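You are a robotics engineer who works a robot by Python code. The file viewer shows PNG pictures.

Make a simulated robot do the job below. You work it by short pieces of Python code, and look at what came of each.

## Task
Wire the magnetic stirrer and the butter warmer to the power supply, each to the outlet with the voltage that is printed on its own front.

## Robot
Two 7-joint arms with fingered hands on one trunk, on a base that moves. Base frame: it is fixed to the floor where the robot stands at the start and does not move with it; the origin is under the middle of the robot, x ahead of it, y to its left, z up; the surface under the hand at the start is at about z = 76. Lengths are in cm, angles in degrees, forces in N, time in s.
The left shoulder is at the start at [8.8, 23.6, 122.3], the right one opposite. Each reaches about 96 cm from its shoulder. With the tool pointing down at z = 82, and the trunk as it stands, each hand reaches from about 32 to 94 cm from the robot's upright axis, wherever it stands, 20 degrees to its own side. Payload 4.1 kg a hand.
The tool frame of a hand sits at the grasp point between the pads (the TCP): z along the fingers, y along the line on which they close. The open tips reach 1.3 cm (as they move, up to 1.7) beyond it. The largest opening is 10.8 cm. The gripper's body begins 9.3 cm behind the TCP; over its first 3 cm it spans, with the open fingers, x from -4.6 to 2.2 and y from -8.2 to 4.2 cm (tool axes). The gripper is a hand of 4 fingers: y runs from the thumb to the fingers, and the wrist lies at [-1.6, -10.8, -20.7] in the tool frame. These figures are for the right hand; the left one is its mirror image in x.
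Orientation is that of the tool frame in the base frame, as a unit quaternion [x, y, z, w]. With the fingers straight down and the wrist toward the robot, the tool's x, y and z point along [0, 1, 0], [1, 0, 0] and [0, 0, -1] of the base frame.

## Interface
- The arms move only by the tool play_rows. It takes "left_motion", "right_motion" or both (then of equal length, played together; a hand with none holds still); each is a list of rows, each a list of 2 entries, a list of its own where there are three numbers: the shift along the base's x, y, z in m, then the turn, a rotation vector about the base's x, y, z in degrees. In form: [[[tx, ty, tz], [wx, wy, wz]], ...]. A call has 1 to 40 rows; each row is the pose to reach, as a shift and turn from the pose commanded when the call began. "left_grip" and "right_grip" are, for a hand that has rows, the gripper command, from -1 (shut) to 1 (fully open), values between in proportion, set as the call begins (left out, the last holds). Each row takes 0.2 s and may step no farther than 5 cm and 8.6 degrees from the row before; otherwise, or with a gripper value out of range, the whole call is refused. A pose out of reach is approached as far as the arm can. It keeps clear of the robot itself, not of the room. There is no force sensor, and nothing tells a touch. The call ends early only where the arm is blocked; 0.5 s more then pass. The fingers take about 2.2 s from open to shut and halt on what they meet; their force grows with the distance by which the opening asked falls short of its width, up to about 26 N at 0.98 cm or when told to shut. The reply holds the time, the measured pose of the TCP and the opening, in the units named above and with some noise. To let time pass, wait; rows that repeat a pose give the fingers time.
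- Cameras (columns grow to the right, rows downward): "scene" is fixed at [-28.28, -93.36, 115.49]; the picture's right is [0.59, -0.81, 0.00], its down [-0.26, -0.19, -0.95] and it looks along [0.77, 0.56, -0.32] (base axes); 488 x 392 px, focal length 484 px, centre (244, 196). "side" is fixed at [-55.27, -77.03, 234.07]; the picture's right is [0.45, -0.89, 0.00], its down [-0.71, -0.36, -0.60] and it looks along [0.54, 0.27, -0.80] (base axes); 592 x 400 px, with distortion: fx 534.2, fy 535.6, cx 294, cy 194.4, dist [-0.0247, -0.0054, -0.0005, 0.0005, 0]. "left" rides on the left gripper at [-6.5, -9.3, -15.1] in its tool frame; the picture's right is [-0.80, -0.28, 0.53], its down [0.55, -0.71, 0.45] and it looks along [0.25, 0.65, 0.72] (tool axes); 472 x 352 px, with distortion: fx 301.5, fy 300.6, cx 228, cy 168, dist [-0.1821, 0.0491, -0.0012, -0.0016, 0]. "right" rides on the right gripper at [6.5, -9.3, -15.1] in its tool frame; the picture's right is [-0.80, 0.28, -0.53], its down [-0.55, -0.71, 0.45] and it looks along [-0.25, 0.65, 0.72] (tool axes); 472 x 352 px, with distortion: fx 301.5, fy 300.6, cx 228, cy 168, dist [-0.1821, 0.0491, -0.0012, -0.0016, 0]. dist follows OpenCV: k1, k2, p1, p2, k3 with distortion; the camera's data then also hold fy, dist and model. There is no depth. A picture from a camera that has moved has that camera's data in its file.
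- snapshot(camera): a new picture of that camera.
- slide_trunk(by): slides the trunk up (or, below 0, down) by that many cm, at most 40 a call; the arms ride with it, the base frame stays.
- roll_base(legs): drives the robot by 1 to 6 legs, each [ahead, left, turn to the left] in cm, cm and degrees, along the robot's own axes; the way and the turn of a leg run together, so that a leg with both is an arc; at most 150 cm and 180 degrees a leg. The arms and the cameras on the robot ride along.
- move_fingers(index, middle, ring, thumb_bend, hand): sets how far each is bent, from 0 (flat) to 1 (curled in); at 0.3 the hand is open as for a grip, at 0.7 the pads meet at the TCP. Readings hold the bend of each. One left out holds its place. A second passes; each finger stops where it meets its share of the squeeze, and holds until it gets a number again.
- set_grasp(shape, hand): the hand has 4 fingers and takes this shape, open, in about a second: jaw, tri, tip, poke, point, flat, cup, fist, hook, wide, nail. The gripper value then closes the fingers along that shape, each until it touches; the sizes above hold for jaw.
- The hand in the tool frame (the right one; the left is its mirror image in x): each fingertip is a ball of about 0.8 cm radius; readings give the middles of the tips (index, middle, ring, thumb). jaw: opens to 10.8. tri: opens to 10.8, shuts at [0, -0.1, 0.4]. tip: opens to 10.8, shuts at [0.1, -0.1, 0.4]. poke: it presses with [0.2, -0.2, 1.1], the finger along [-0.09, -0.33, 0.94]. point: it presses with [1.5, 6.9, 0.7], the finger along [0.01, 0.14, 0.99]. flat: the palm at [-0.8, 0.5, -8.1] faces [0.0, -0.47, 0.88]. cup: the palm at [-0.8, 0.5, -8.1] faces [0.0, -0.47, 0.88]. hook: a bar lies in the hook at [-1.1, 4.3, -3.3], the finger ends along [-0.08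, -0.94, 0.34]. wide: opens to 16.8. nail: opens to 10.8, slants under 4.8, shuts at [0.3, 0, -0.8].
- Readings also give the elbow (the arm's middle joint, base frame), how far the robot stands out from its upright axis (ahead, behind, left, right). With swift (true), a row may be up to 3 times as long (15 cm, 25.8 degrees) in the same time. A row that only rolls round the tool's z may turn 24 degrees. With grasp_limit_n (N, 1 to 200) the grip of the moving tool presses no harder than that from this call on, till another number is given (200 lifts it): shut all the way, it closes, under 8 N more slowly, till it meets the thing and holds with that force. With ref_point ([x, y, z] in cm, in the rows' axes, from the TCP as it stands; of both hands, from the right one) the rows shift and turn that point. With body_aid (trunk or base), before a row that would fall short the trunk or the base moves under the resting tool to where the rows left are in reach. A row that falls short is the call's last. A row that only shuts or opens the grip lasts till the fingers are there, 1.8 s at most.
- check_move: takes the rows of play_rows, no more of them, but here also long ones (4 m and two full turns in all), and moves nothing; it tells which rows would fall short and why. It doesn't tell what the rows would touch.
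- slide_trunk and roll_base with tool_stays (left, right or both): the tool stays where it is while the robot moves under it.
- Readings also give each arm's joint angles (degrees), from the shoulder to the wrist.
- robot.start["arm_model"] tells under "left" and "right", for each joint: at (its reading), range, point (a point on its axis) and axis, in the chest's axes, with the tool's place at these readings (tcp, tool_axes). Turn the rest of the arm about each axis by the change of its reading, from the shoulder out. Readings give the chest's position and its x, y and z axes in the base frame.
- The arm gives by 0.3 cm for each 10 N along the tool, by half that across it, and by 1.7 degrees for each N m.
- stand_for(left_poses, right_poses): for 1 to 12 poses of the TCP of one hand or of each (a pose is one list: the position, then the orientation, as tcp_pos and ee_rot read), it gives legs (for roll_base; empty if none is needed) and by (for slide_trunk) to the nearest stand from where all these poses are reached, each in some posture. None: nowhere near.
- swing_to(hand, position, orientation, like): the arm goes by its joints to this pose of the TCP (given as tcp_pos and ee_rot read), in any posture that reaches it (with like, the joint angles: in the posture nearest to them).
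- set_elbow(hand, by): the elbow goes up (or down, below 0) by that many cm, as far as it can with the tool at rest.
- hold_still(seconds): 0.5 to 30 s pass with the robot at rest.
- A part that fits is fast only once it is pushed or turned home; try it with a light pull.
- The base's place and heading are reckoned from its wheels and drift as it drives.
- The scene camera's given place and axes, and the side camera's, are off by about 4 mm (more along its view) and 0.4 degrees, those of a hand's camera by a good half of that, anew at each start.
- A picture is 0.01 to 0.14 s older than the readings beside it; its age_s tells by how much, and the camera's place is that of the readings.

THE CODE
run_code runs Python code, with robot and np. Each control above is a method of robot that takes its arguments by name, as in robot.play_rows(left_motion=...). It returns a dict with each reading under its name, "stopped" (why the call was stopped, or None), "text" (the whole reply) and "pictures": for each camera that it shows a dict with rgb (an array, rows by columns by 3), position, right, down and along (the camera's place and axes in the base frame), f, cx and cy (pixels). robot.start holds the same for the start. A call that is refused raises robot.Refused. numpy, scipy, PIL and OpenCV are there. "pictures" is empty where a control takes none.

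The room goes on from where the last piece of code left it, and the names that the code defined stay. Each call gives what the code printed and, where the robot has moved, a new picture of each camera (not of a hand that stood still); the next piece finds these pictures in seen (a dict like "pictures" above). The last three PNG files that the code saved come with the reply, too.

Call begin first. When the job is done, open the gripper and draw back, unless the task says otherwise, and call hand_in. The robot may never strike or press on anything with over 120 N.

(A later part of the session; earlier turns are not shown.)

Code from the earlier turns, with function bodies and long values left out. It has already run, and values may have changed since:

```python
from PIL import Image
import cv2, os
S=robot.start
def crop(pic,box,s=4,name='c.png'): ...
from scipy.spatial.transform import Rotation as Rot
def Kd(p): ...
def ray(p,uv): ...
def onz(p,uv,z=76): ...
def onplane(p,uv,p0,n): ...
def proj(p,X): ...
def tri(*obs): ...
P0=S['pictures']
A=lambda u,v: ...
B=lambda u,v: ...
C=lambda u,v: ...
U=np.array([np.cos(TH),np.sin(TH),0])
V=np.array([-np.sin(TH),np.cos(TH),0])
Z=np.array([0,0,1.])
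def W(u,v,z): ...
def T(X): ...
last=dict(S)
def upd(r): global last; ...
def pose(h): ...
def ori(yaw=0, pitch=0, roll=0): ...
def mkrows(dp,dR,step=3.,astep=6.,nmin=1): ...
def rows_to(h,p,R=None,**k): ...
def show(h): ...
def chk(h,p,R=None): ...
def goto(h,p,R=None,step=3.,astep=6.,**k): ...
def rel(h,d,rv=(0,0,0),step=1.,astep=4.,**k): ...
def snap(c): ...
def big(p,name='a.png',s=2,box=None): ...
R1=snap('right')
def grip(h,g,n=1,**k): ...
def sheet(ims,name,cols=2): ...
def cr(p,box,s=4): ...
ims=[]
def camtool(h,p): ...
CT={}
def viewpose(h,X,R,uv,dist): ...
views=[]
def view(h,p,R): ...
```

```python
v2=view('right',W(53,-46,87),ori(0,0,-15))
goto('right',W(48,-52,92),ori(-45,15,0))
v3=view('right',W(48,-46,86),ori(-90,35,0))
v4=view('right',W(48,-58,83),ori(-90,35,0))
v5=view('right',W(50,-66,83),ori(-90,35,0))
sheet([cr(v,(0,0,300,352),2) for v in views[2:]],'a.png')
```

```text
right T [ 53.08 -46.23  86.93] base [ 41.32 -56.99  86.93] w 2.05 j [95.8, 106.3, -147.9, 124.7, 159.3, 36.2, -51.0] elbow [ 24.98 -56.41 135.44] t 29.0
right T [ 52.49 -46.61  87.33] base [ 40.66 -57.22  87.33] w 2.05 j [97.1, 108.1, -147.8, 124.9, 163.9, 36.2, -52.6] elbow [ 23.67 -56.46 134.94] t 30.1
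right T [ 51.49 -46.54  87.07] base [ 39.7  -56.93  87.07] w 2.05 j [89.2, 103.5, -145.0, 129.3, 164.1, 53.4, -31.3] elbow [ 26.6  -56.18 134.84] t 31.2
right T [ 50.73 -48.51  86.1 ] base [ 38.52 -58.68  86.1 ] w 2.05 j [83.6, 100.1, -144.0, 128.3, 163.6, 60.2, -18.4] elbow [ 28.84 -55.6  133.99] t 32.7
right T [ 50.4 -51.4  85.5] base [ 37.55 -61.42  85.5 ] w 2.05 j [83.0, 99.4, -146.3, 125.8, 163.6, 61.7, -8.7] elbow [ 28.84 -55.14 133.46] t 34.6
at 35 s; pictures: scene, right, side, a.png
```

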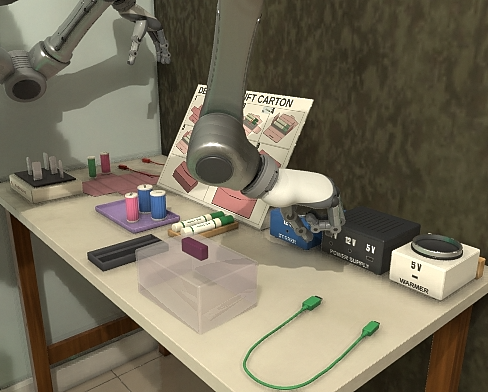

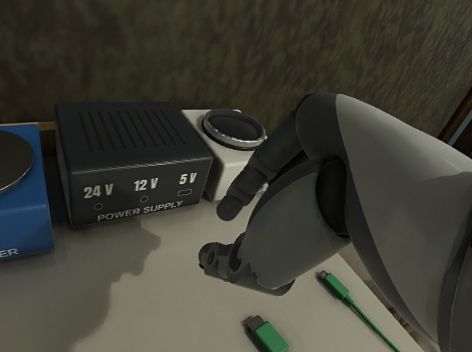

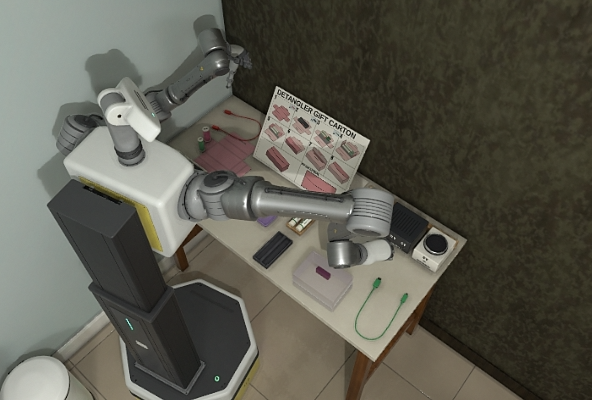

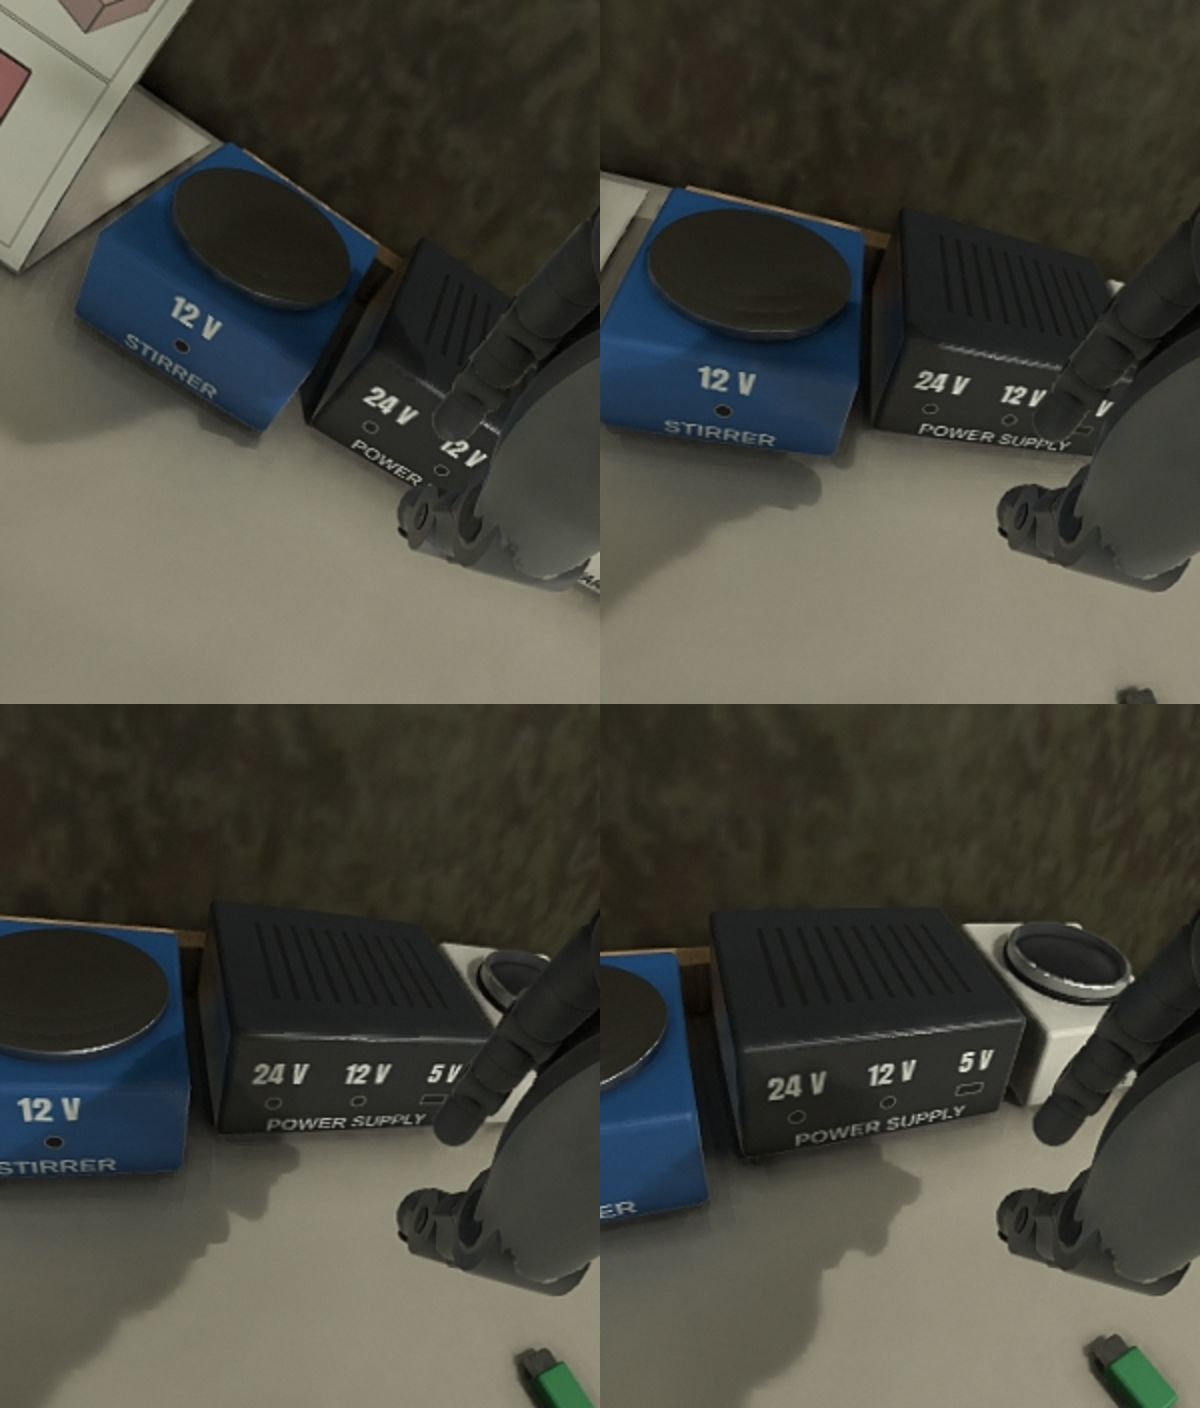

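```python
from scipy.optimize import least_squares
AM=S['arm_model']
def fk(h,q,chest=None):
    m=AM[h]; R=np.eye(3);t=np.zeros(3);pts=[]
    for i in range(7):
        p=np.array(m['point'][i]);a=np.array(m['axis'][i]);a=a/np.linalg.norm(a)
        pts.append(R@p+t)
        Ri=Rot.from_rotvec(a*np.radians(q[i]-m['at'][i])).as_matrix()
        t=R@(p-Ri@p)+t;R=R@Ri
    tcp=R@np.array(m['tcp'])+t;Rt=R@np.array(m['tool_axes']).T
    cp,cA=chest if chest is not None else (np.array(last['chest position']),np.array(last['chest axes']).T)
    return cp+cA@tcp,Rot.from_matrix(cA@Rt),np.array([cp+cA@p for p in pts])
print(fk('right',last['right_joint angles'])[0],last['right_tcp_pos'])
def ik(h,p,R,q0,chest=None,w=0.002):
    rg=np.array(AM[h]['range']);mid=rg.mean(1);half=(rg[:,1]-rg[:,0])/2
    def f(q):
        a,b,_=fk(h,q,chest); return np.r_[a-p,(b*R.inv()).as_rotvec()*30,0.1*((q-mid)/half)**3,w*0.1*(q-q0)]
    s=least_squares(f,np.clip(q0,rg[:,0]+1,rg[:,1]-1),bounds=(rg[:,0],rg[:,1]),max_nfev=80)
    return s.x,np.linalg.norm(s.fun[:6]),np.min(np.minimum(s.x-rg[:,0],rg[:,1]-s.x))
def iks(h,p,R,chest=None,n=14):
    rg=np.array(AM[h]['range']);rs=np.random.RandomState(0);out=[]
    for i in range(n):
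        q,e,m=ik(h,p,R,rs.uniform(rg[:,0],rg[:,1]),chest,w=0)
        if e<0.1 and not any(np.abs(q-o[0]).max()<15 for o in out): out.append((q,m))
    for q,m in out:
        pts=fk(h,q,chest)[2]; print('  q',q.round(0),'margin',round(m),'elbow',T(pts[3]).round(0),'w5',T(pts[5]).round(0))
    return out
def goto(h,p,R=None,step=3.,astep=6.,**k):
    r=upd(robot.play_rows(**{h+'_motion':rows_to(h,p,R,step=step,astep=astep)},**k)); show(h)
    a,b=pose(h)
    if np.linalg.norm(a-p)>1 or (R is not None and (b*R.inv()).magnitude()>np.radians(3)): print(r['text'][:400]); raise RuntimeError('fell short')
    return r
for p,R in [(W(44,-60,77),ori(-90,30)),(W(57,-65,78.5),ori(-90,30)),(W(57,-38,78.5),ori(-90,30))]:
    print(T(p));iks('right',p,R)
```

```text
[ 37.18 -61.19  85.81] [37.55, -61.42, 85.5]
[ 44. -60.  77.]
  q [ 55.   9. 124. 110. -11. -61. -18.] margin 23 elbow [ 44. -19. 102.] w5 [ 32. -49.  94.]
  q [ 35.  -4. 100. 111. -11. -62.  12.] margin 19 elbow [ 33. -16.  92.] w5 [ 32. -49.  94.]
  q [  5.  -4.  63. 111. -11. -63.  50.] margin 19 elbow [ 17. -21.  86.] w5 [ 32. -49.  94.]
  q [-18.  10.  34. 110. -10. -64.  84.] margin 33 elbow [  4. -32.  88.] w5 [ 32. -49.  94.]
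  q [  15.   96.  -96.  112.   -7.  -59. -150.] margin 22 elbow [ 24. -59. 125.] w5 [ 32. -49.  94.]
[ 57.  -65.   78.5]
  q [   2.   88.  -41.   87. -151.   49.  -27.] margin 13 elbow [ 24. -58. 121.] w5 [ 45. -54.  96.]
  q [ 54.  13. 111.  87. -27. -47.   5.] margin 36 elbow [ 45. -21. 102.] w5 [ 45. -54.  96.]
  q [  9.  13.  50.  90. -15. -62.  67.] margin 36 elbow [ 22. -31.  88.] w5 [ 45. -54.  96.]
  q [ 21.   8.  67.  89. -20. -59.  50.] margin 31 elbow [ 29. -25.  89.] w5 [ 45. -54.  96.]
  q [ -10.   82.  -22.   87. -153.   52.  -37.] margin 11 elbow [ 20. -59. 118.] w5 [ 45. -54.  96.]
  q [  39.   92. -109.   95.    7.  -45. -161.] margin 11 elbow [ 29. -57. 125.] w5 [ 45. -54.  96.]
  q [ -17.   71.   -1.   87. -157.   57.  -52.] margin 7 elbow [ 16. -58. 112.] w5 [ 45. -54.  96.]
[ 57.  -38.   78.5]
  q [  60.   73. -104.  110. -147.   82.    9.] margin 17 elbow [ 41. -48. 122.] w5 [ 45. -27.  96.]
  q [ -4.  45. -27. 114.  -9. -97. 146.] margin 18 elbow [ 18. -47.  96.] w5 [ 45. -27.  96.]
  q [ -2.   0.  12. 108. -37. -79.  99.] margin 23 elbow [ 14. -22.  86.] w5 [ 45. -27.  96.]
  q [ 83. -12. 136. 112. -20. -29. -13.] margin 11 elbow [ 44.   1. 115.] w5 [ 45. -27.  96.]
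  q [  55.   75. -116.  121.   21.  -85. -155.] margin 17 elbow [ 39. -50. 120.] w5 [ 45. -27.  96.]
at 35 s; pictures: none, as the robot has not moved
```

```python
p,R=pose('right')
upd(robot.slide_trunk(by=12));show('right');show('left')
print(last['chest position'])
for p,R in [(W(44,-60,77),ori(-90,30)),(W(57,-65,78.5),ori(-90,30)),(W(57,-38,78.5),ori(-90,30)),(W(45,-62,105),ori(-90,30))]:
    print(T(p));o=iks('right',p,R,n=20)
```

```text
right T [ 50.43 -51.2   97.36] base [ 37.62 -61.23  97.36] w 2.05 j [82.6, 99.3, -145.9, 125.8, 163.6, 61.7, -8.7] elbow [ 28.93 -55.27 145.48] t 37.2
left T [ 64.62  22.29 120.81] base [ 67.98   7.18 120.81] w 10.75 j [54.9, 16.1, -28.2, 106.3, 20.5, -113.6, 48.0] elbow [ 34.39  36.12 117.07] t 37.2
[0.63, -0.31, 135.9]
[ 44. -60.  77.]
  q [  16.   79. -102.   92.   -9.  -57. -143.] margin 29 elbow [ 26. -56. 126.] w5 [ 32. -49.  94.]
  q [ 13.  -7.  77.  92.  -9. -42.  39.] margin 16 elbow [ 21. -18.  99.] w5 [ 32. -49.  94.]
  q [-17.   8.  31.  90. -18. -44.  94.] margin 31 elbow [  5. -30.  99.] w5 [ 32. -49.  94.]
  q [ 37.  -0. 113.  93.  -2. -45.  -2.] margin 23 elbow [ 35. -17. 104.] w5 [ 32. -49.  94.]
  q [  38.    1.  135.   90. -161.   45.  147.] margin 3 elbow [ 35. -17. 104.] w5 [ 32. -49.  94.]
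[ 57.  -65.   78.5]
  q [   8.   73.  -49.   70. -162.   44.  -23.] margin 2 elbow [ 26. -55. 123.] w5 [ 45. -54.  96.]
  q [ 28.   7.  84.  69. -23. -36.  41.] margin 30 elbow [ 33. -24. 103.] w5 [ 45. -54.  96.]
  q [  24.   76.  -78.   70. -160.   41.   -8.] margin 4 elbow [ 31. -54. 126.] w5 [ 45. -54.  96.]
  q [  5.  14.  44.  70. -19. -43.  81.] margin 37 elbow [ 21. -32. 100.] w5 [ 45. -54.  96.]
  q [ 14.   9.  61.  70. -22. -40.  64.] margin 32 elbow [ 26. -27. 100.] w5 [ 45. -54.  96.]
  q [ 38.  10. 101.  69. -23. -34.  22.] margin 33 elbow [ 38. -23. 107.] w5 [ 45. -54.  96.]
  q [  32.   76. -111.   75.    3.  -41. -149.] margin 23 elbow [ 32. -54. 127.] w5 [ 45. -54.  96.]
  q [  18.   76.  -89.   75.    3.  -43. -162.] margin 10 elbow [ 28. -55. 125.] w5 [ 45. -54.  96.]
[ 57.  -38.   78.5]
  q [  46.   61.  -97.   93. -155.   77.   10.] margin 9 elbow [ 41. -45. 124.] w5 [ 45. -27.  96.]
  q [ -4.  39. -34.  94. -14. -82. 155.] margin 17 elbow [ 18. -44. 105.] w5 [ 45. -27.  96.]
  q [ -6.   3.   7.  89. -40. -65. 117.] margin 26 elbow [ 12. -24.  98.] w5 [ 45. -27.  96.]
  q [ 67. -14. 132.  95. -11. -21. -10.] margin 9 elbow [ 41.  -2. 117.] w5 [ 45. -27.  96.]
  q [  45.   62. -115.  102.   17.  -78. -150.] margin 22 elbow [ 40. -46. 123.] w5 [ 45. -27.  96.]
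  q [ -6.  -1.  29. 103. 150.  63. -91.] margin 14 elbow [ 12. -23.  98.] w5 [ 45. -27.  96.]
[ 45. -62. 105.]
  q [ -42.   53.   44.  119. -151.   77.  -75.] margin 13 elbow [  0. -56. 121.] w5 [ 33. -51. 122.]
  q [  50.  121.  -98.  121. -152.   51.  -10.] margin 12 elbow [ 17. -57. 151.] w5 [ 33. -51. 122.]
  q [ 64.  18. 111. 121. -28. -76. -15.] margin 23 elbow [ 49. -22. 121.] w5 [ 33. -51. 122.]
  q [  15.  120.  -68.  121. -152.   49.   -2.] margin 12 elbow [ 20. -55. 153.] w5 [ 33. -51. 122.]
  q [ 51.  11. 100. 122. -25. -82.   0.] margin 22 elbow [ 44. -21. 113.] w5 [ 33. -51. 122.]
  q [ -3.  15.  50. 126.  -4. -92.  65.] margin 18 elbow [ 15. -34. 100.] w5 [ 33. -51. 122.]
  q [ 98.  52. 136. 119. -30. -56. -70.] margin 11 elbow [ 49. -35. 147.] w5 [ 33. -51. 122.]
  q [  -6.  122.  -72.  126.   -3.  -48. -150.] margin 18 elbow [ 22. -55. 154.] w5 [ 33. -51. 122.]
at 37 s; pictures: scene, right, left, side
```

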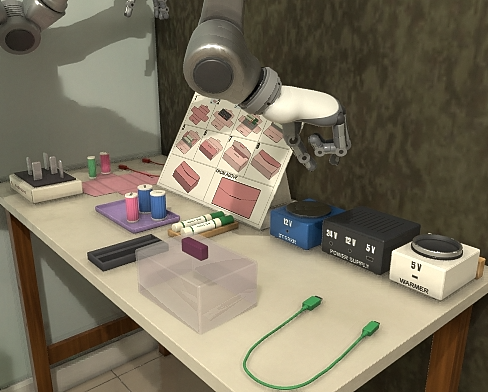

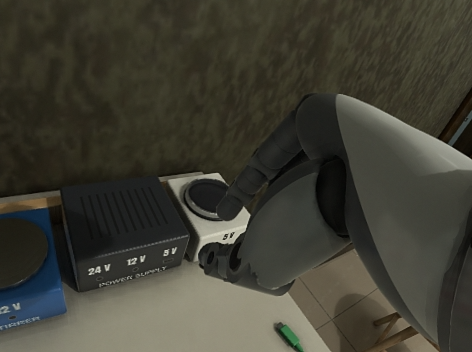

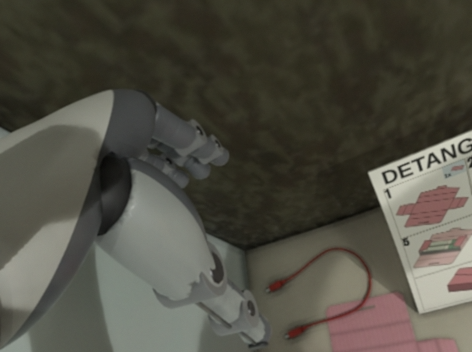

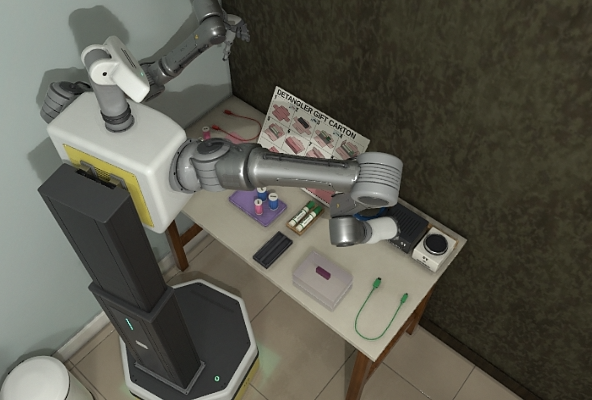

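```python
p,R=pose('right')
chk('right',W(45,-58,112),R)
qa=np.array(last['right_joint angles'])
qb,e,m=ik('right',W(42,-66,112),ori(-90,30),np.array([30,15,80,115,-15,-80,30.]));print(qb,e,m)
qa2,e,m=ik('right',W(45,-58,112),R,qa);print(qa2,e,m)
for s in np.linspace(0,1,11):
    a,b,pts=fk('right',qa2+(qb-qa2)*s);print(T(a).round(0),T(pts[5]).round(0),T(pts[3]).round(0))
```

```text
right hand would fall short: row 1, 2, 3, 4 (row 1: joint 3, 5 at its end (1 is at the shoulder); short by 2.2 cm and 0.0 degrees; another posture of the arm reaches the last pose; with body_aid the robot looks for a place from which the rows are in reach)
right fingertips at the last pose, as now bent (base frame): [[31.9, -68.1, 112.2], [27.7, -66.9, 116.2], [25.8, -67.6, 116.4], [29.9, -65.3, 111.4]]
[ 66.45  29.91 106.13 119.49 -35.33 -84.48 -20.02] 0.002166142560357777 24.513972798237802
[ -2.32 133.93 -63.07 135.03 156.45  46.4    7.  ] 0.0009928483303940278 7.549721651637128
[ 45. -58. 112.] [ 28. -54. 127.] [ 21. -50. 160.]
[ 58. -39. 115.] [ 40. -48. 127.] [ 22. -54. 155.]
[ 64. -24. 126.] [ 49. -41. 133.] [ 23. -56. 150.]
[ 64. -16. 141.] [ 52. -35. 144.] [ 25. -57. 145.]
[ 62. -14. 157.] [ 50. -34. 155.] [ 29. -57. 140.]
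[ 57. -22. 173.] [ 43. -38. 164.] [ 32. -55. 136.]
[ 49. -38. 183.] [ 34. -45. 165.] [ 36. -52. 132.]
[ 40. -59. 180.] [ 28. -53. 160.] [ 40. -48. 129.]
[ 36. -76. 162.] [ 26. -58. 151.] [ 44. -43. 127.]
[ 38. -79. 136.] [ 27. -59. 140.] [ 48. -36. 126.]
[ 42. -66. 112.] [ 30. -55. 129.] [ 50. -29. 126.]
at 37 s; pictures: scene, side
```

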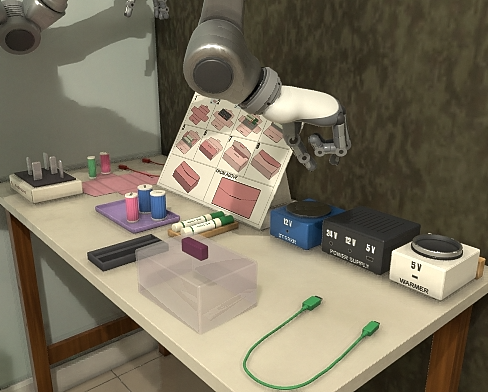

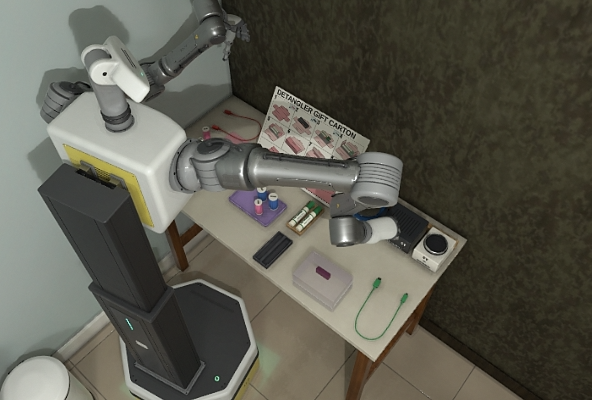

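```python
for p,R2 in [(W(42,-72,103),R),(W(42,-70,105),ori(-30,0,10)),(W(40,-70,110),ori(-60,0,10)),(W(40,-70,110),ori(0,0,10))]:
    chk('right',p,R2)
```

```text
every row is in reach
right fingertips at the last pose, as now bent (base frame): [[25.8, -81.0, 103.2], [21.7, -79.8, 107.2], [19.7, -80.5, 107.4], [23.8, -78.3, 102.4]]
right hand would fall short: row 1, 2, 3, 4, 5 (row 1: joint 3, 5 at its end (1 is at the shoulder); short by 3.0 cm and 5.0 degrees; another posture of the arm reaches the last pose; with body_aid the robot looks for a place from which the rows are in reach)
right fingertips at the last pose, as now bent (base frame): [[26.4, -78.8, 104.5], [24.9, -78.7, 110.1], [23.5, -79.9, 111.2], [23.8, -76.5, 105.2]]
right hand would fall short: row 1, 2, 3, 4, 5, 6 (row 1: joint 3, 5 at its end (1 is at the shoulder); short by 3.1 cm and 5.0 degrees; another posture of the arm reaches the last pose; with body_aid the robot looks for a place from which the rows are in reach)
right fingertips at the last pose, as now bent (base frame): [[23.7, -78.8, 109.5], [22.5, -78.0, 115.1], [20.7, -78.3, 116.2], [22.6, -75.5, 110.2]]
right hand would fall short: row 1, 2, 3 (row 1: joint 3, 5 at its end (1 is at the shoulder); short by 1.1 cm and 2.0 degrees; another posture of the arm reaches the last pose; with body_aid the robot looks for a place from which the rows are in reach)
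right fingertips at the last pose, as now bent (base frame): [[24.8, -77.6, 109.5], [23.5, -78.2, 115.1], [22.9, -79.9, 116.2], [21.4, -76.9, 110.2]]
at 37 s; pictures: scene, side
```

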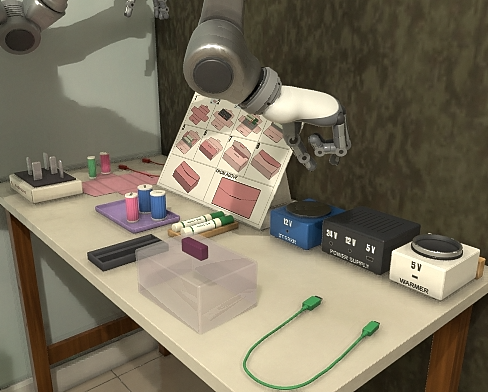

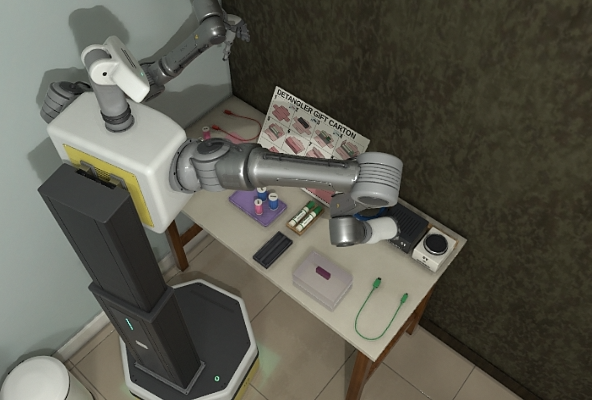

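```python
goto('right',W(40,-76,106),R)
pt=W(38,-76,106);Rt=ori(-90,30)
qb,e,m=ik('right',pt,Rt,np.array([10,25,55,110,-15,-70,50.]),w=0.05);print(qb,e,m,T(fk('right',qb)[2][3]))
try:
    r=upd(robot.swing_to(hand='right',position=list(map(float,pt)),orientation=list(map(float,Rt.as_quat())),like=list(map(float,qb))));show('right')
except robot.Refused as e: print('refused',e)
```

```text
right T [ 40.06 -76.31 106.03] base [ 21.87 -83.37 106.03] w 2.05 j [50.2, 122.9, -126.8, 105.2, 116.7, 35.5, 29.5] elbow [ 14.61 -56.8  151.2 ] t 39.7
[ -0.69  24.8   73.03 110.7    9.04 -87.61  45.34] 0.0029859584344760263 27.388784446383013 [ 16.94 -40.05 102.36]
right T [ 37.91 -76.16 106.02] base [ 19.81 -82.74 106.02] w 2.07 j [-26.2, 32.0, 55.1, 112.9, 21.0, -76.9, 74.7] elbow [  2.17 -46.21 107.91] t 44.8
at 45 s; pictures: scene, right, side
```

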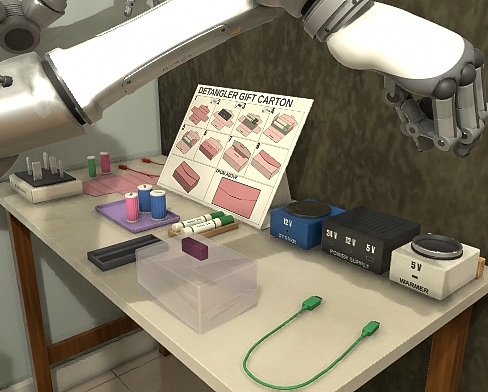

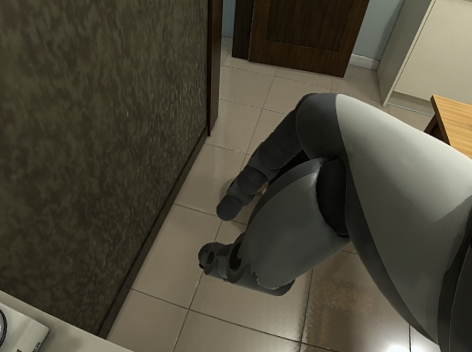

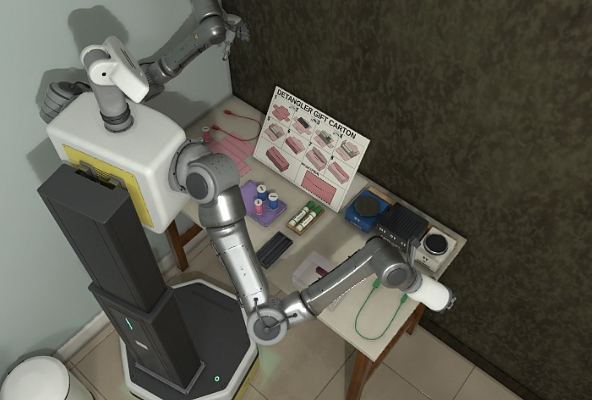

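```python
goto('right',W(48,-64,92),ori(-90,35))
v6=view('right',W(50,-66,84),ori(-90,35,0))
v7=view('right',W(50,-56,84),ori(-90,35,0))
sheet([cr(v,(0,0,472,352),2) for v in views[6:]],'a.png')
```

```text
right T [ 48.03 -63.87  91.92] base [ 32.43 -73.04  91.92] w 2.07 j [-14.1, 14.7, 38.1, 106.9, -5.4, -62.4, 83.3] elbow [  7.44 -34.62 100.23] t 46.8
right T [ 49.97 -65.95  83.99] base [ 33.85 -75.5   83.99] w 2.07 j [-10.2, 14.4, 39.0, 90.2, -7.6, -47.8, 83.6] elbow [  9.9  -33.94  99.54] t 47.9
right T [ 50.05 -55.97  84.11] base [ 36.18 -65.79  84.11] w 2.07 j [-12.2, 5.6, 30.7, 100.1, -20.8, -53.5, 93.1] elbow [  7.92 -28.07  98.36] t 49.6
at 50 s; pictures: scene, right, side, a.png
```

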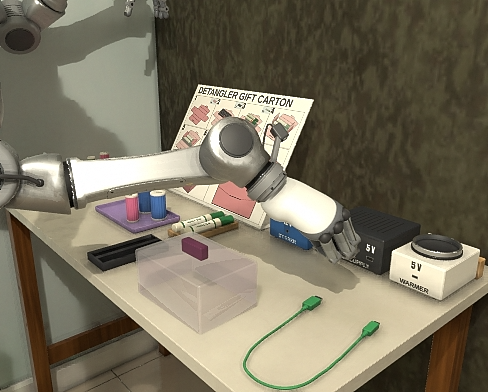

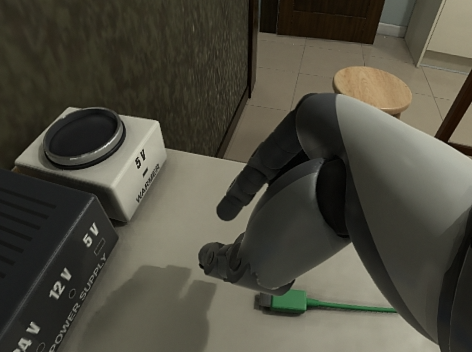

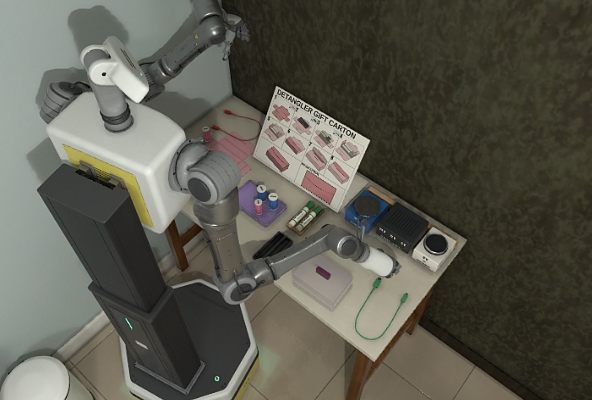

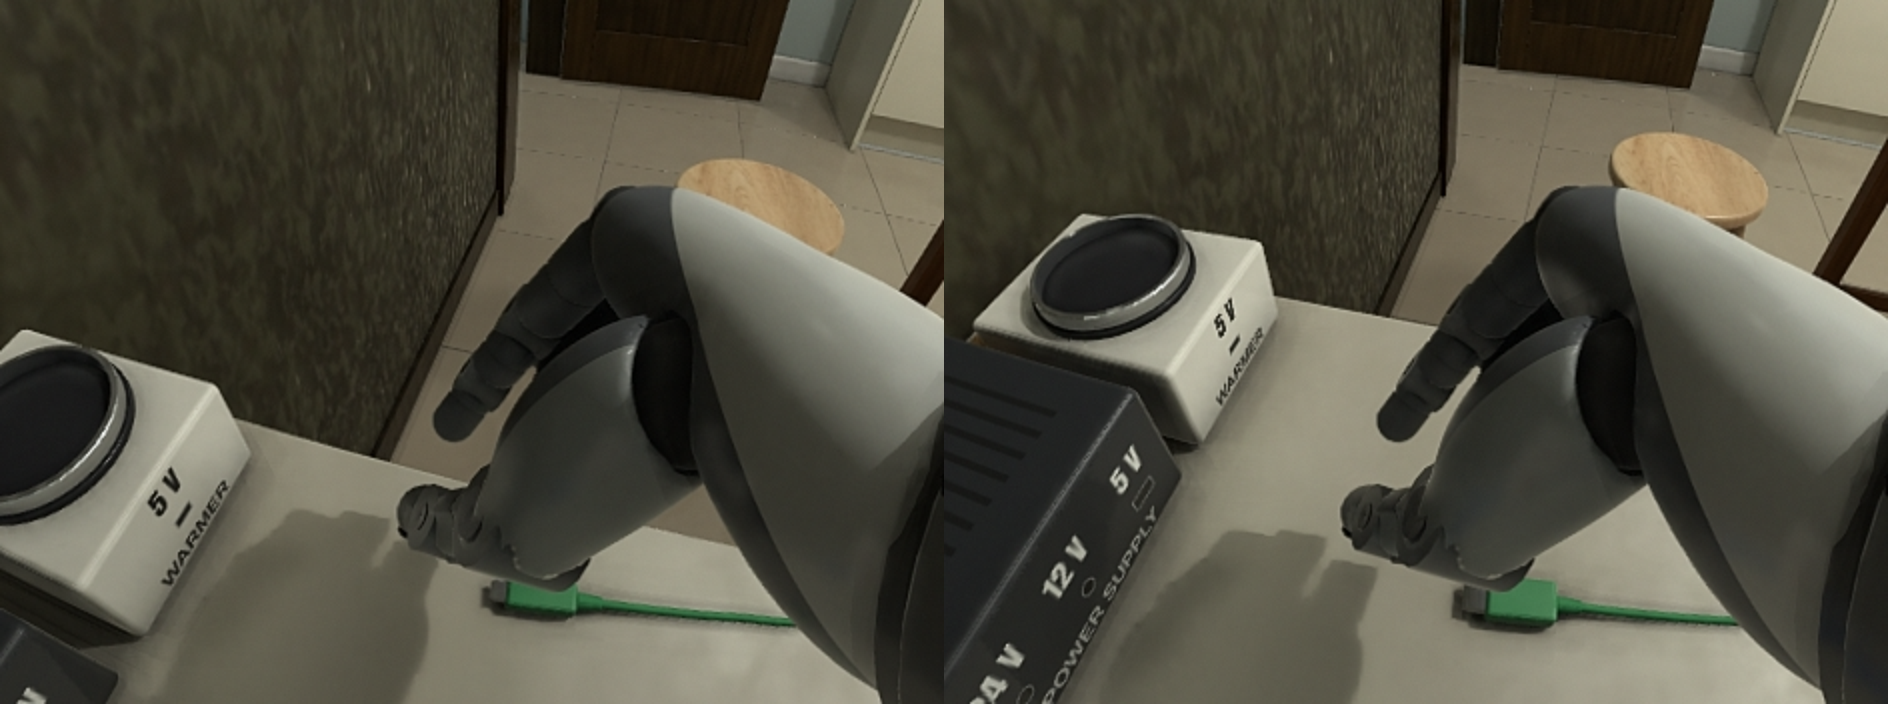

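```python
h=lambda u,v,s,ox=0,oy=0:((u-ox+.5)/s-.5,(v-oy+.5)/s-.5)
R1['tcp']=None
obs={'st':[(R1,h(36,63,3)),(views[1],h(935,346,3,900)),(views[2],h(181,346,2)),(views[3],h(723,411,2,600)),(views[4],h(54,1142,2,0,704))],
'24':[(R1,h(269,178,3)),(views[1],h(1251,503,3,900)),(views[2],h(370,427,2)),(views[3],h(930,409,2,600)),(views[4],h(274,1103,2,0,704)),(views[5],h(796,1117,2,600,704)),(views[7],h(1025,694,2,944))],
'12':[(R1,h(360,240,3)),(views[0],h(75,314,3)),(views[1],h(1375,581,3,900)),(views[2],h(441,470,2)),(views[3],h(1009,420,2,600)),(views[4],h(358,1101,2,0,704)),(views[5],h(887,1103,2,600,704)),(views[7],h(1089,587,2,944))],
'A':[(R1,h(450,305,3)),(views[0],h(197,398,3)),(views[1],h(1491,654,3,900)),(views[4],h(432,1099,2,0,704)),(views[5],h(969,1089,2,600,704)),(views[7],h(1144,493,2,944))],
'C':[(R1,h(628,428,3)),(views[0],h(445,562,3)),(views[6],h(183,515,2)),(views[7],h(1235,345,2,944))]}
SK={}
for k,o in obs.items():
    X,e=tri(*o);SK[k]=X;print(k,T(X),e)
def rect(p,O,a,b,na,nb,s):
    # O centre, a right, b down, half sizes na, nb (cm), s px per cm
    xs=(np.arange(int(2*na*s))+.5)/s-na; ys=(np.arange(int(2*nb*s))+.5)/s-nb
    G=O+xs[None,:,None]*a+ys[:,None,None]*b
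    uv=proj(p,G.reshape(-1,3)).reshape(len(ys),len(xs),2).astype(np.float32)
    return cv2.remap(p['rgb'],uv[...,0],uv[...,1],cv2.INTER_CUBIC)
ims=[]
for k in ['12','A','C']:
    for p,_ in obs[k][:5]+obs[k][-1:]:
        im=np.clip(rect(p,SK[k],-V,-Z,2.5,2.5,60).astype(float)*(2 if k!='C' else 1),0,255).astype(np.uint8)
        im[150,::4]=(255,0,0);im[::4,150]=(255,0,0);ims.append(Image.fromarray(im))
sheet(ims,'a.png',6)
```

```text
st [ 58.65 -36.71  78.69] [0.02, 0.07, 0.16, 0.2, 0.13]
24 [ 60.61 -46.08  78.67] [0.03, 0.09, 0.14, 0.21, 0.12, 0.06, 0.05]
12 [ 60.55 -50.34  78.73] [0.05, 0.06, 0.09, 0.13, 0.23, 0.11, 0.09, 0.04]
A [ 60.49 -54.64  78.73] [0.1, 0.07, 0.12, 0.08, 0.05, 0.03]
C [ 60.42 -63.32  78.75] [0.08, 0.08, 0.04, 0.04]
at 50 s; pictures: a.png
```

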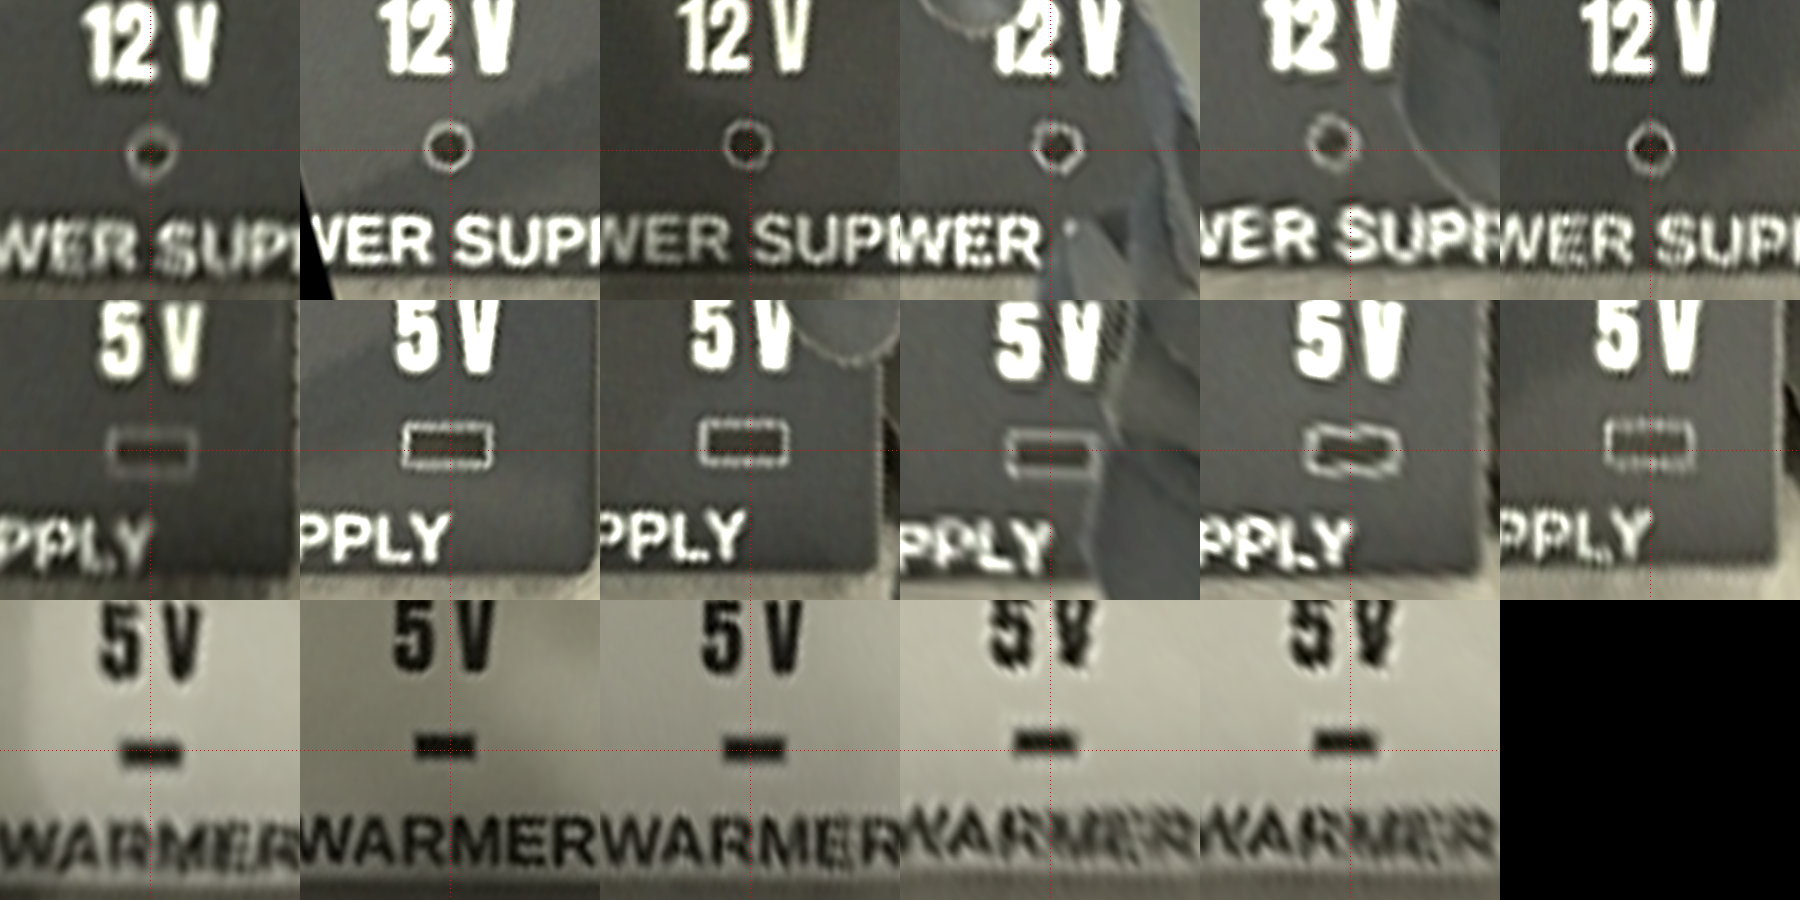

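```python
L=[robot.snapshot(camera='right') for i in range(8)]
print(np.array([r['right_tcp_pos'] for r in L]))
print(np.array([r['pictures']['right']['position'] for r in L]))
print(np.array([r['pictures']['right']['along'] for r in L])*100)
print(np.array([r['right_ee_rot'] for r in L])*100)
print(np.array([r['chest position'] for r in L]), [r['robot x, y, heading'] for r in L])
ims=[]
for X in [np.array([30.71,-63.52,77.0]),np.array([29.56,-73.48,76.8])]:
    for p in [R1,views[5],views[6] if X[1]<-70 else views[7]]:
        im=rect(p,X,-V,-U,3,4,80);im[320,::4]=(255,0,0);im[::4,240]=(255,0,0);ims.append(Image.fromarray(im))
sheet(ims,'a.png',3)
```

```text
Traceback (most recent call last):
  File "code16", line 3, in <module>
    print(np.array([r['right_tcp_pos'] for r in L]))
                    ~^^^^^^^^^^^^^^^^^
KeyError: 'right_tcp_pos'
at 50 s; pictures: none, as the robot has not moved
```

```python
print(L[0].keys())
print(np.array([r['pictures']['right']['position'] for r in L]))
print(np.array([r['pictures']['right']['along'] for r in L])*100)
L2=[robot.hold_still(seconds=0.5) for i in range(5)]
print(np.array([r['right_tcp_pos'] for r in L2]))
print(np.array([r['right_ee_rot'] for r in L2])*100)
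print(np.array([r['chest position'] for r in L2]), [r['robot x, y, heading'] for r in L2])
ims=[]
for X in [np.array([30.71,-63.52,77.0]),np.array([29.56,-73.48,76.8])]:
    for p in [R1,views[5],views[6] if X[1]<-70 else views[7]]:
        im=rect(p,X,-V,-U,3,4,80);im[320,::4]=(255,0,0);im[::4,240]=(255,0,0);ims.append(Image.fromarray(im))
sheet(ims,'a.png',3)
```

```text
dict_keys(['stopped', 'text', 'taken', 'pictures'])
[[ 35.   -55.95 100.38]
 [ 35.   -55.95 100.38]
 [ 35.   -55.95 100.38]
 [ 35.   -55.95 100.38]
 [ 35.   -55.95 100.38]
 [ 35.   -55.95 100.38]
 [ 35.   -55.95 100.38]
 [ 35.   -55.95 100.38]]
[[  5.05 -68.05 -73.1 ]
 [  5.05 -68.05 -73.1 ]
 [  5.05 -68.05 -73.1 ]
 [  5.05 -68.05 -73.1 ]
 [  5.05 -68.05 -73.1 ]
 [  5.05 -68.05 -73.1 ]
 [  5.05 -68.05 -73.1 ]
 [  5.05 -68.05 -73.1 ]]
[[ 36.15 -65.77  84.12]
 [ 36.15 -65.77  84.12]
 [ 36.15 -65.77  84.12]
 [ 36.15 -65.77  84.12]
 [ 36.15 -65.77  84.12]]
[[ 94.7 -11.3  29.8   3.6]
 [ 94.7 -11.3  29.8   3.6]
 [ 94.7 -11.3  29.8   3.6]
 [ 94.7 -11.3  29.8   3.6]
 [ 94.7 -11.3  29.8   3.6]]
[[  0.36  -0.16 135.87]
 [  0.36  -0.16 135.87]
 [  0.36  -0.16 135.87]
 [  0.36  -0.16 135.87]
 [  0.36  -0.16 135.87]] [[-0.13, 0.18, 0.0], [-0.13, 0.18, 0.0], [-0.13, 0.18, 0.0], [-0.13, 0.18, 0.0], [-0.13, 0.18, 0.0]]
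at 53 s; pictures: scene, side, a.png
```

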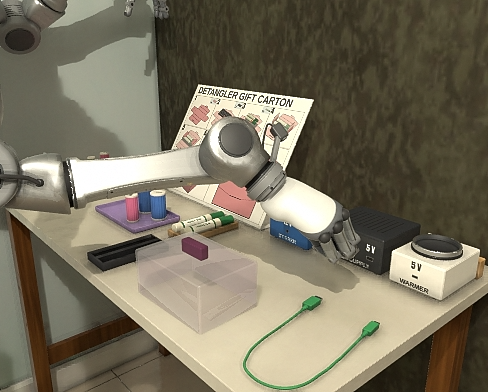

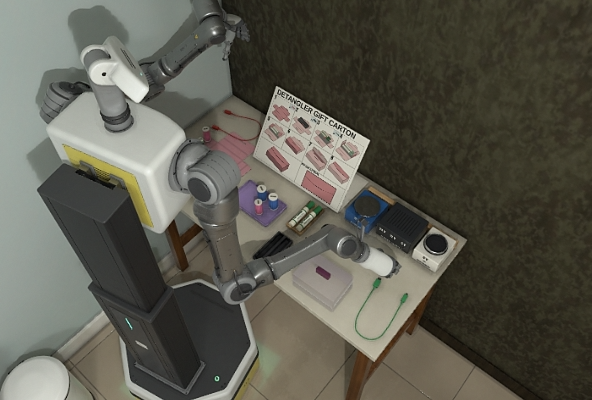

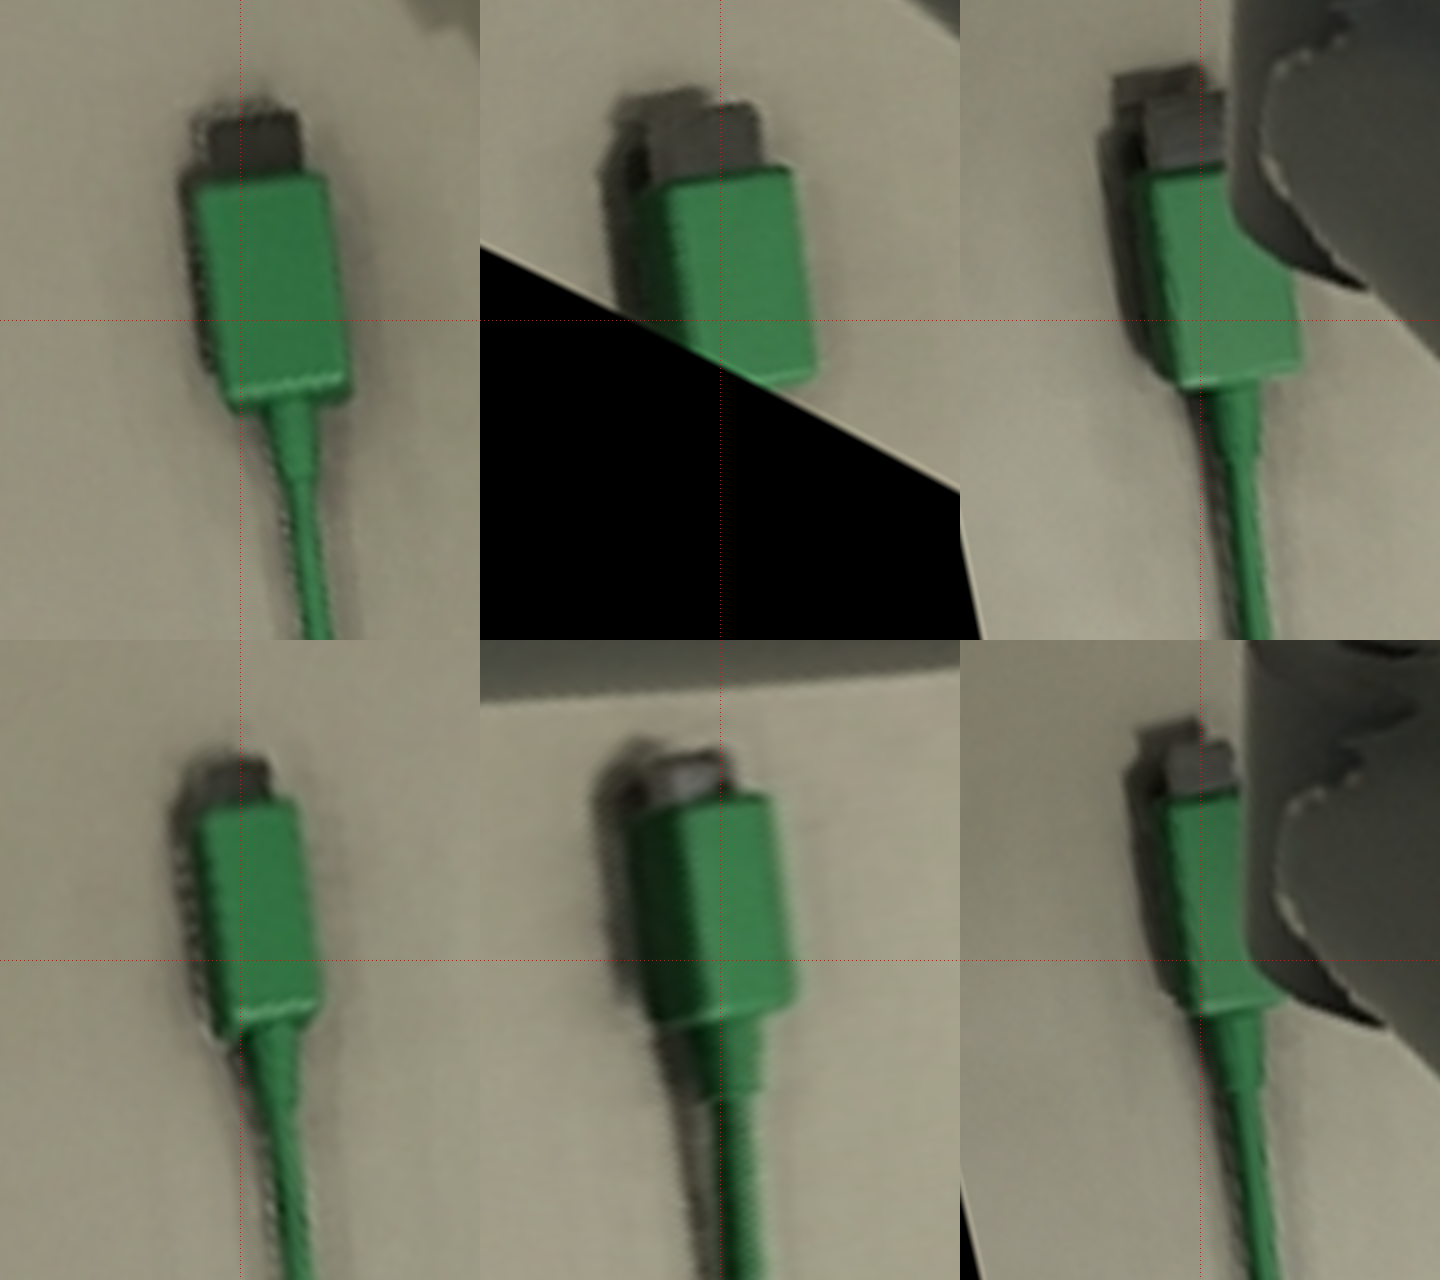

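```python
goto('right',W(48,-57,88),ori(-82.5,0))
upd(robot.set_grasp(shape='nail',hand='right'))
ims=[]
for g in [-0.2,-0.4,-0.5,-0.6,-0.7,-0.8,-1]:
    grip('right',g)
    if g in(-0.4,-0.7,-1): ims.append(cr(snap('right'),(170,170,290,300),5))
grip('right',-0.45)
sheet(ims,'a.png',3)
robot.hold_still(seconds=.5);p=snap('right');p['tcp']=pose('right');views.append(p)
```

```text
right T [ 47.88 -56.96  87.93] base [ 33.84 -66.27  87.93] w 2.07 j [-8.0, 21.9, 22.2, 102.6, -11.8, -92.4, 72.8] elbow [ 12.99 -37.39 100.84] t 54.2
right w 4.35 [[0.01, 2.73, -0.75], [-0.9, -0.44, -5.14], [-2.81, -0.7, -5.97], [-0.11, -2.97, -0.91]] [0.61, 0.93, 0.95, 0.3]
right w 3.12 [[0.07, 2.4, -0.71], [-0.9, -0.44, -5.14], [-2.65, -0.8, -5.94], [-0.01, -2.45, -0.94]] [0.66, 0.93, 0.95, 0.29]
right w 2.6 [[0.04, 2.18, -0.67], [-0.9, -0.44, -5.14], [-2.69, -0.89, -5.85], [-0.01, -2.06, -0.9]] [0.68, 0.93, 0.95, 0.3]
right w 2.0 [[0.22, 1.68, -0.86], [-0.9, -0.44, -5.14], [-2.75, -0.78, -6.02], [0.14, -1.73, -0.89]] [0.71, 0.93, 0.95, 0.31]
right w 1.71 [[0.17, 1.58, -0.81], [-0.81, -0.43, -5.09], [-2.75, -0.78, -6.02], [0.0, -1.58, -0.94]] [0.71, 0.93, 0.95, 0.31]
right w 1.09 [[0.23, 1.28, -0.63], [-0.89, -0.46, -5.07], [-2.75, -0.78, -6.02], [0.06, -1.34, -0.91]] [0.72, 0.93, 0.95, 0.31]
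right w 0.0 [[0.35, 0.43, -0.78], [-0.93, -0.44, -5.28], [-2.73, -0.64, -6.09], [0.34, -0.54, -0.88]] [0.74, 0.94, 0.96, 0.3]
right w 3.03 [[0.11, 2.35, -0.67], [-0.93, -0.48, -5.13], [-2.73, -0.83, -6.07], [-0.04, -2.28, -0.87]] [0.67, 0.93, 0.95, 0.29]
at 64 s; pictures: scene, right, side, a.png
```

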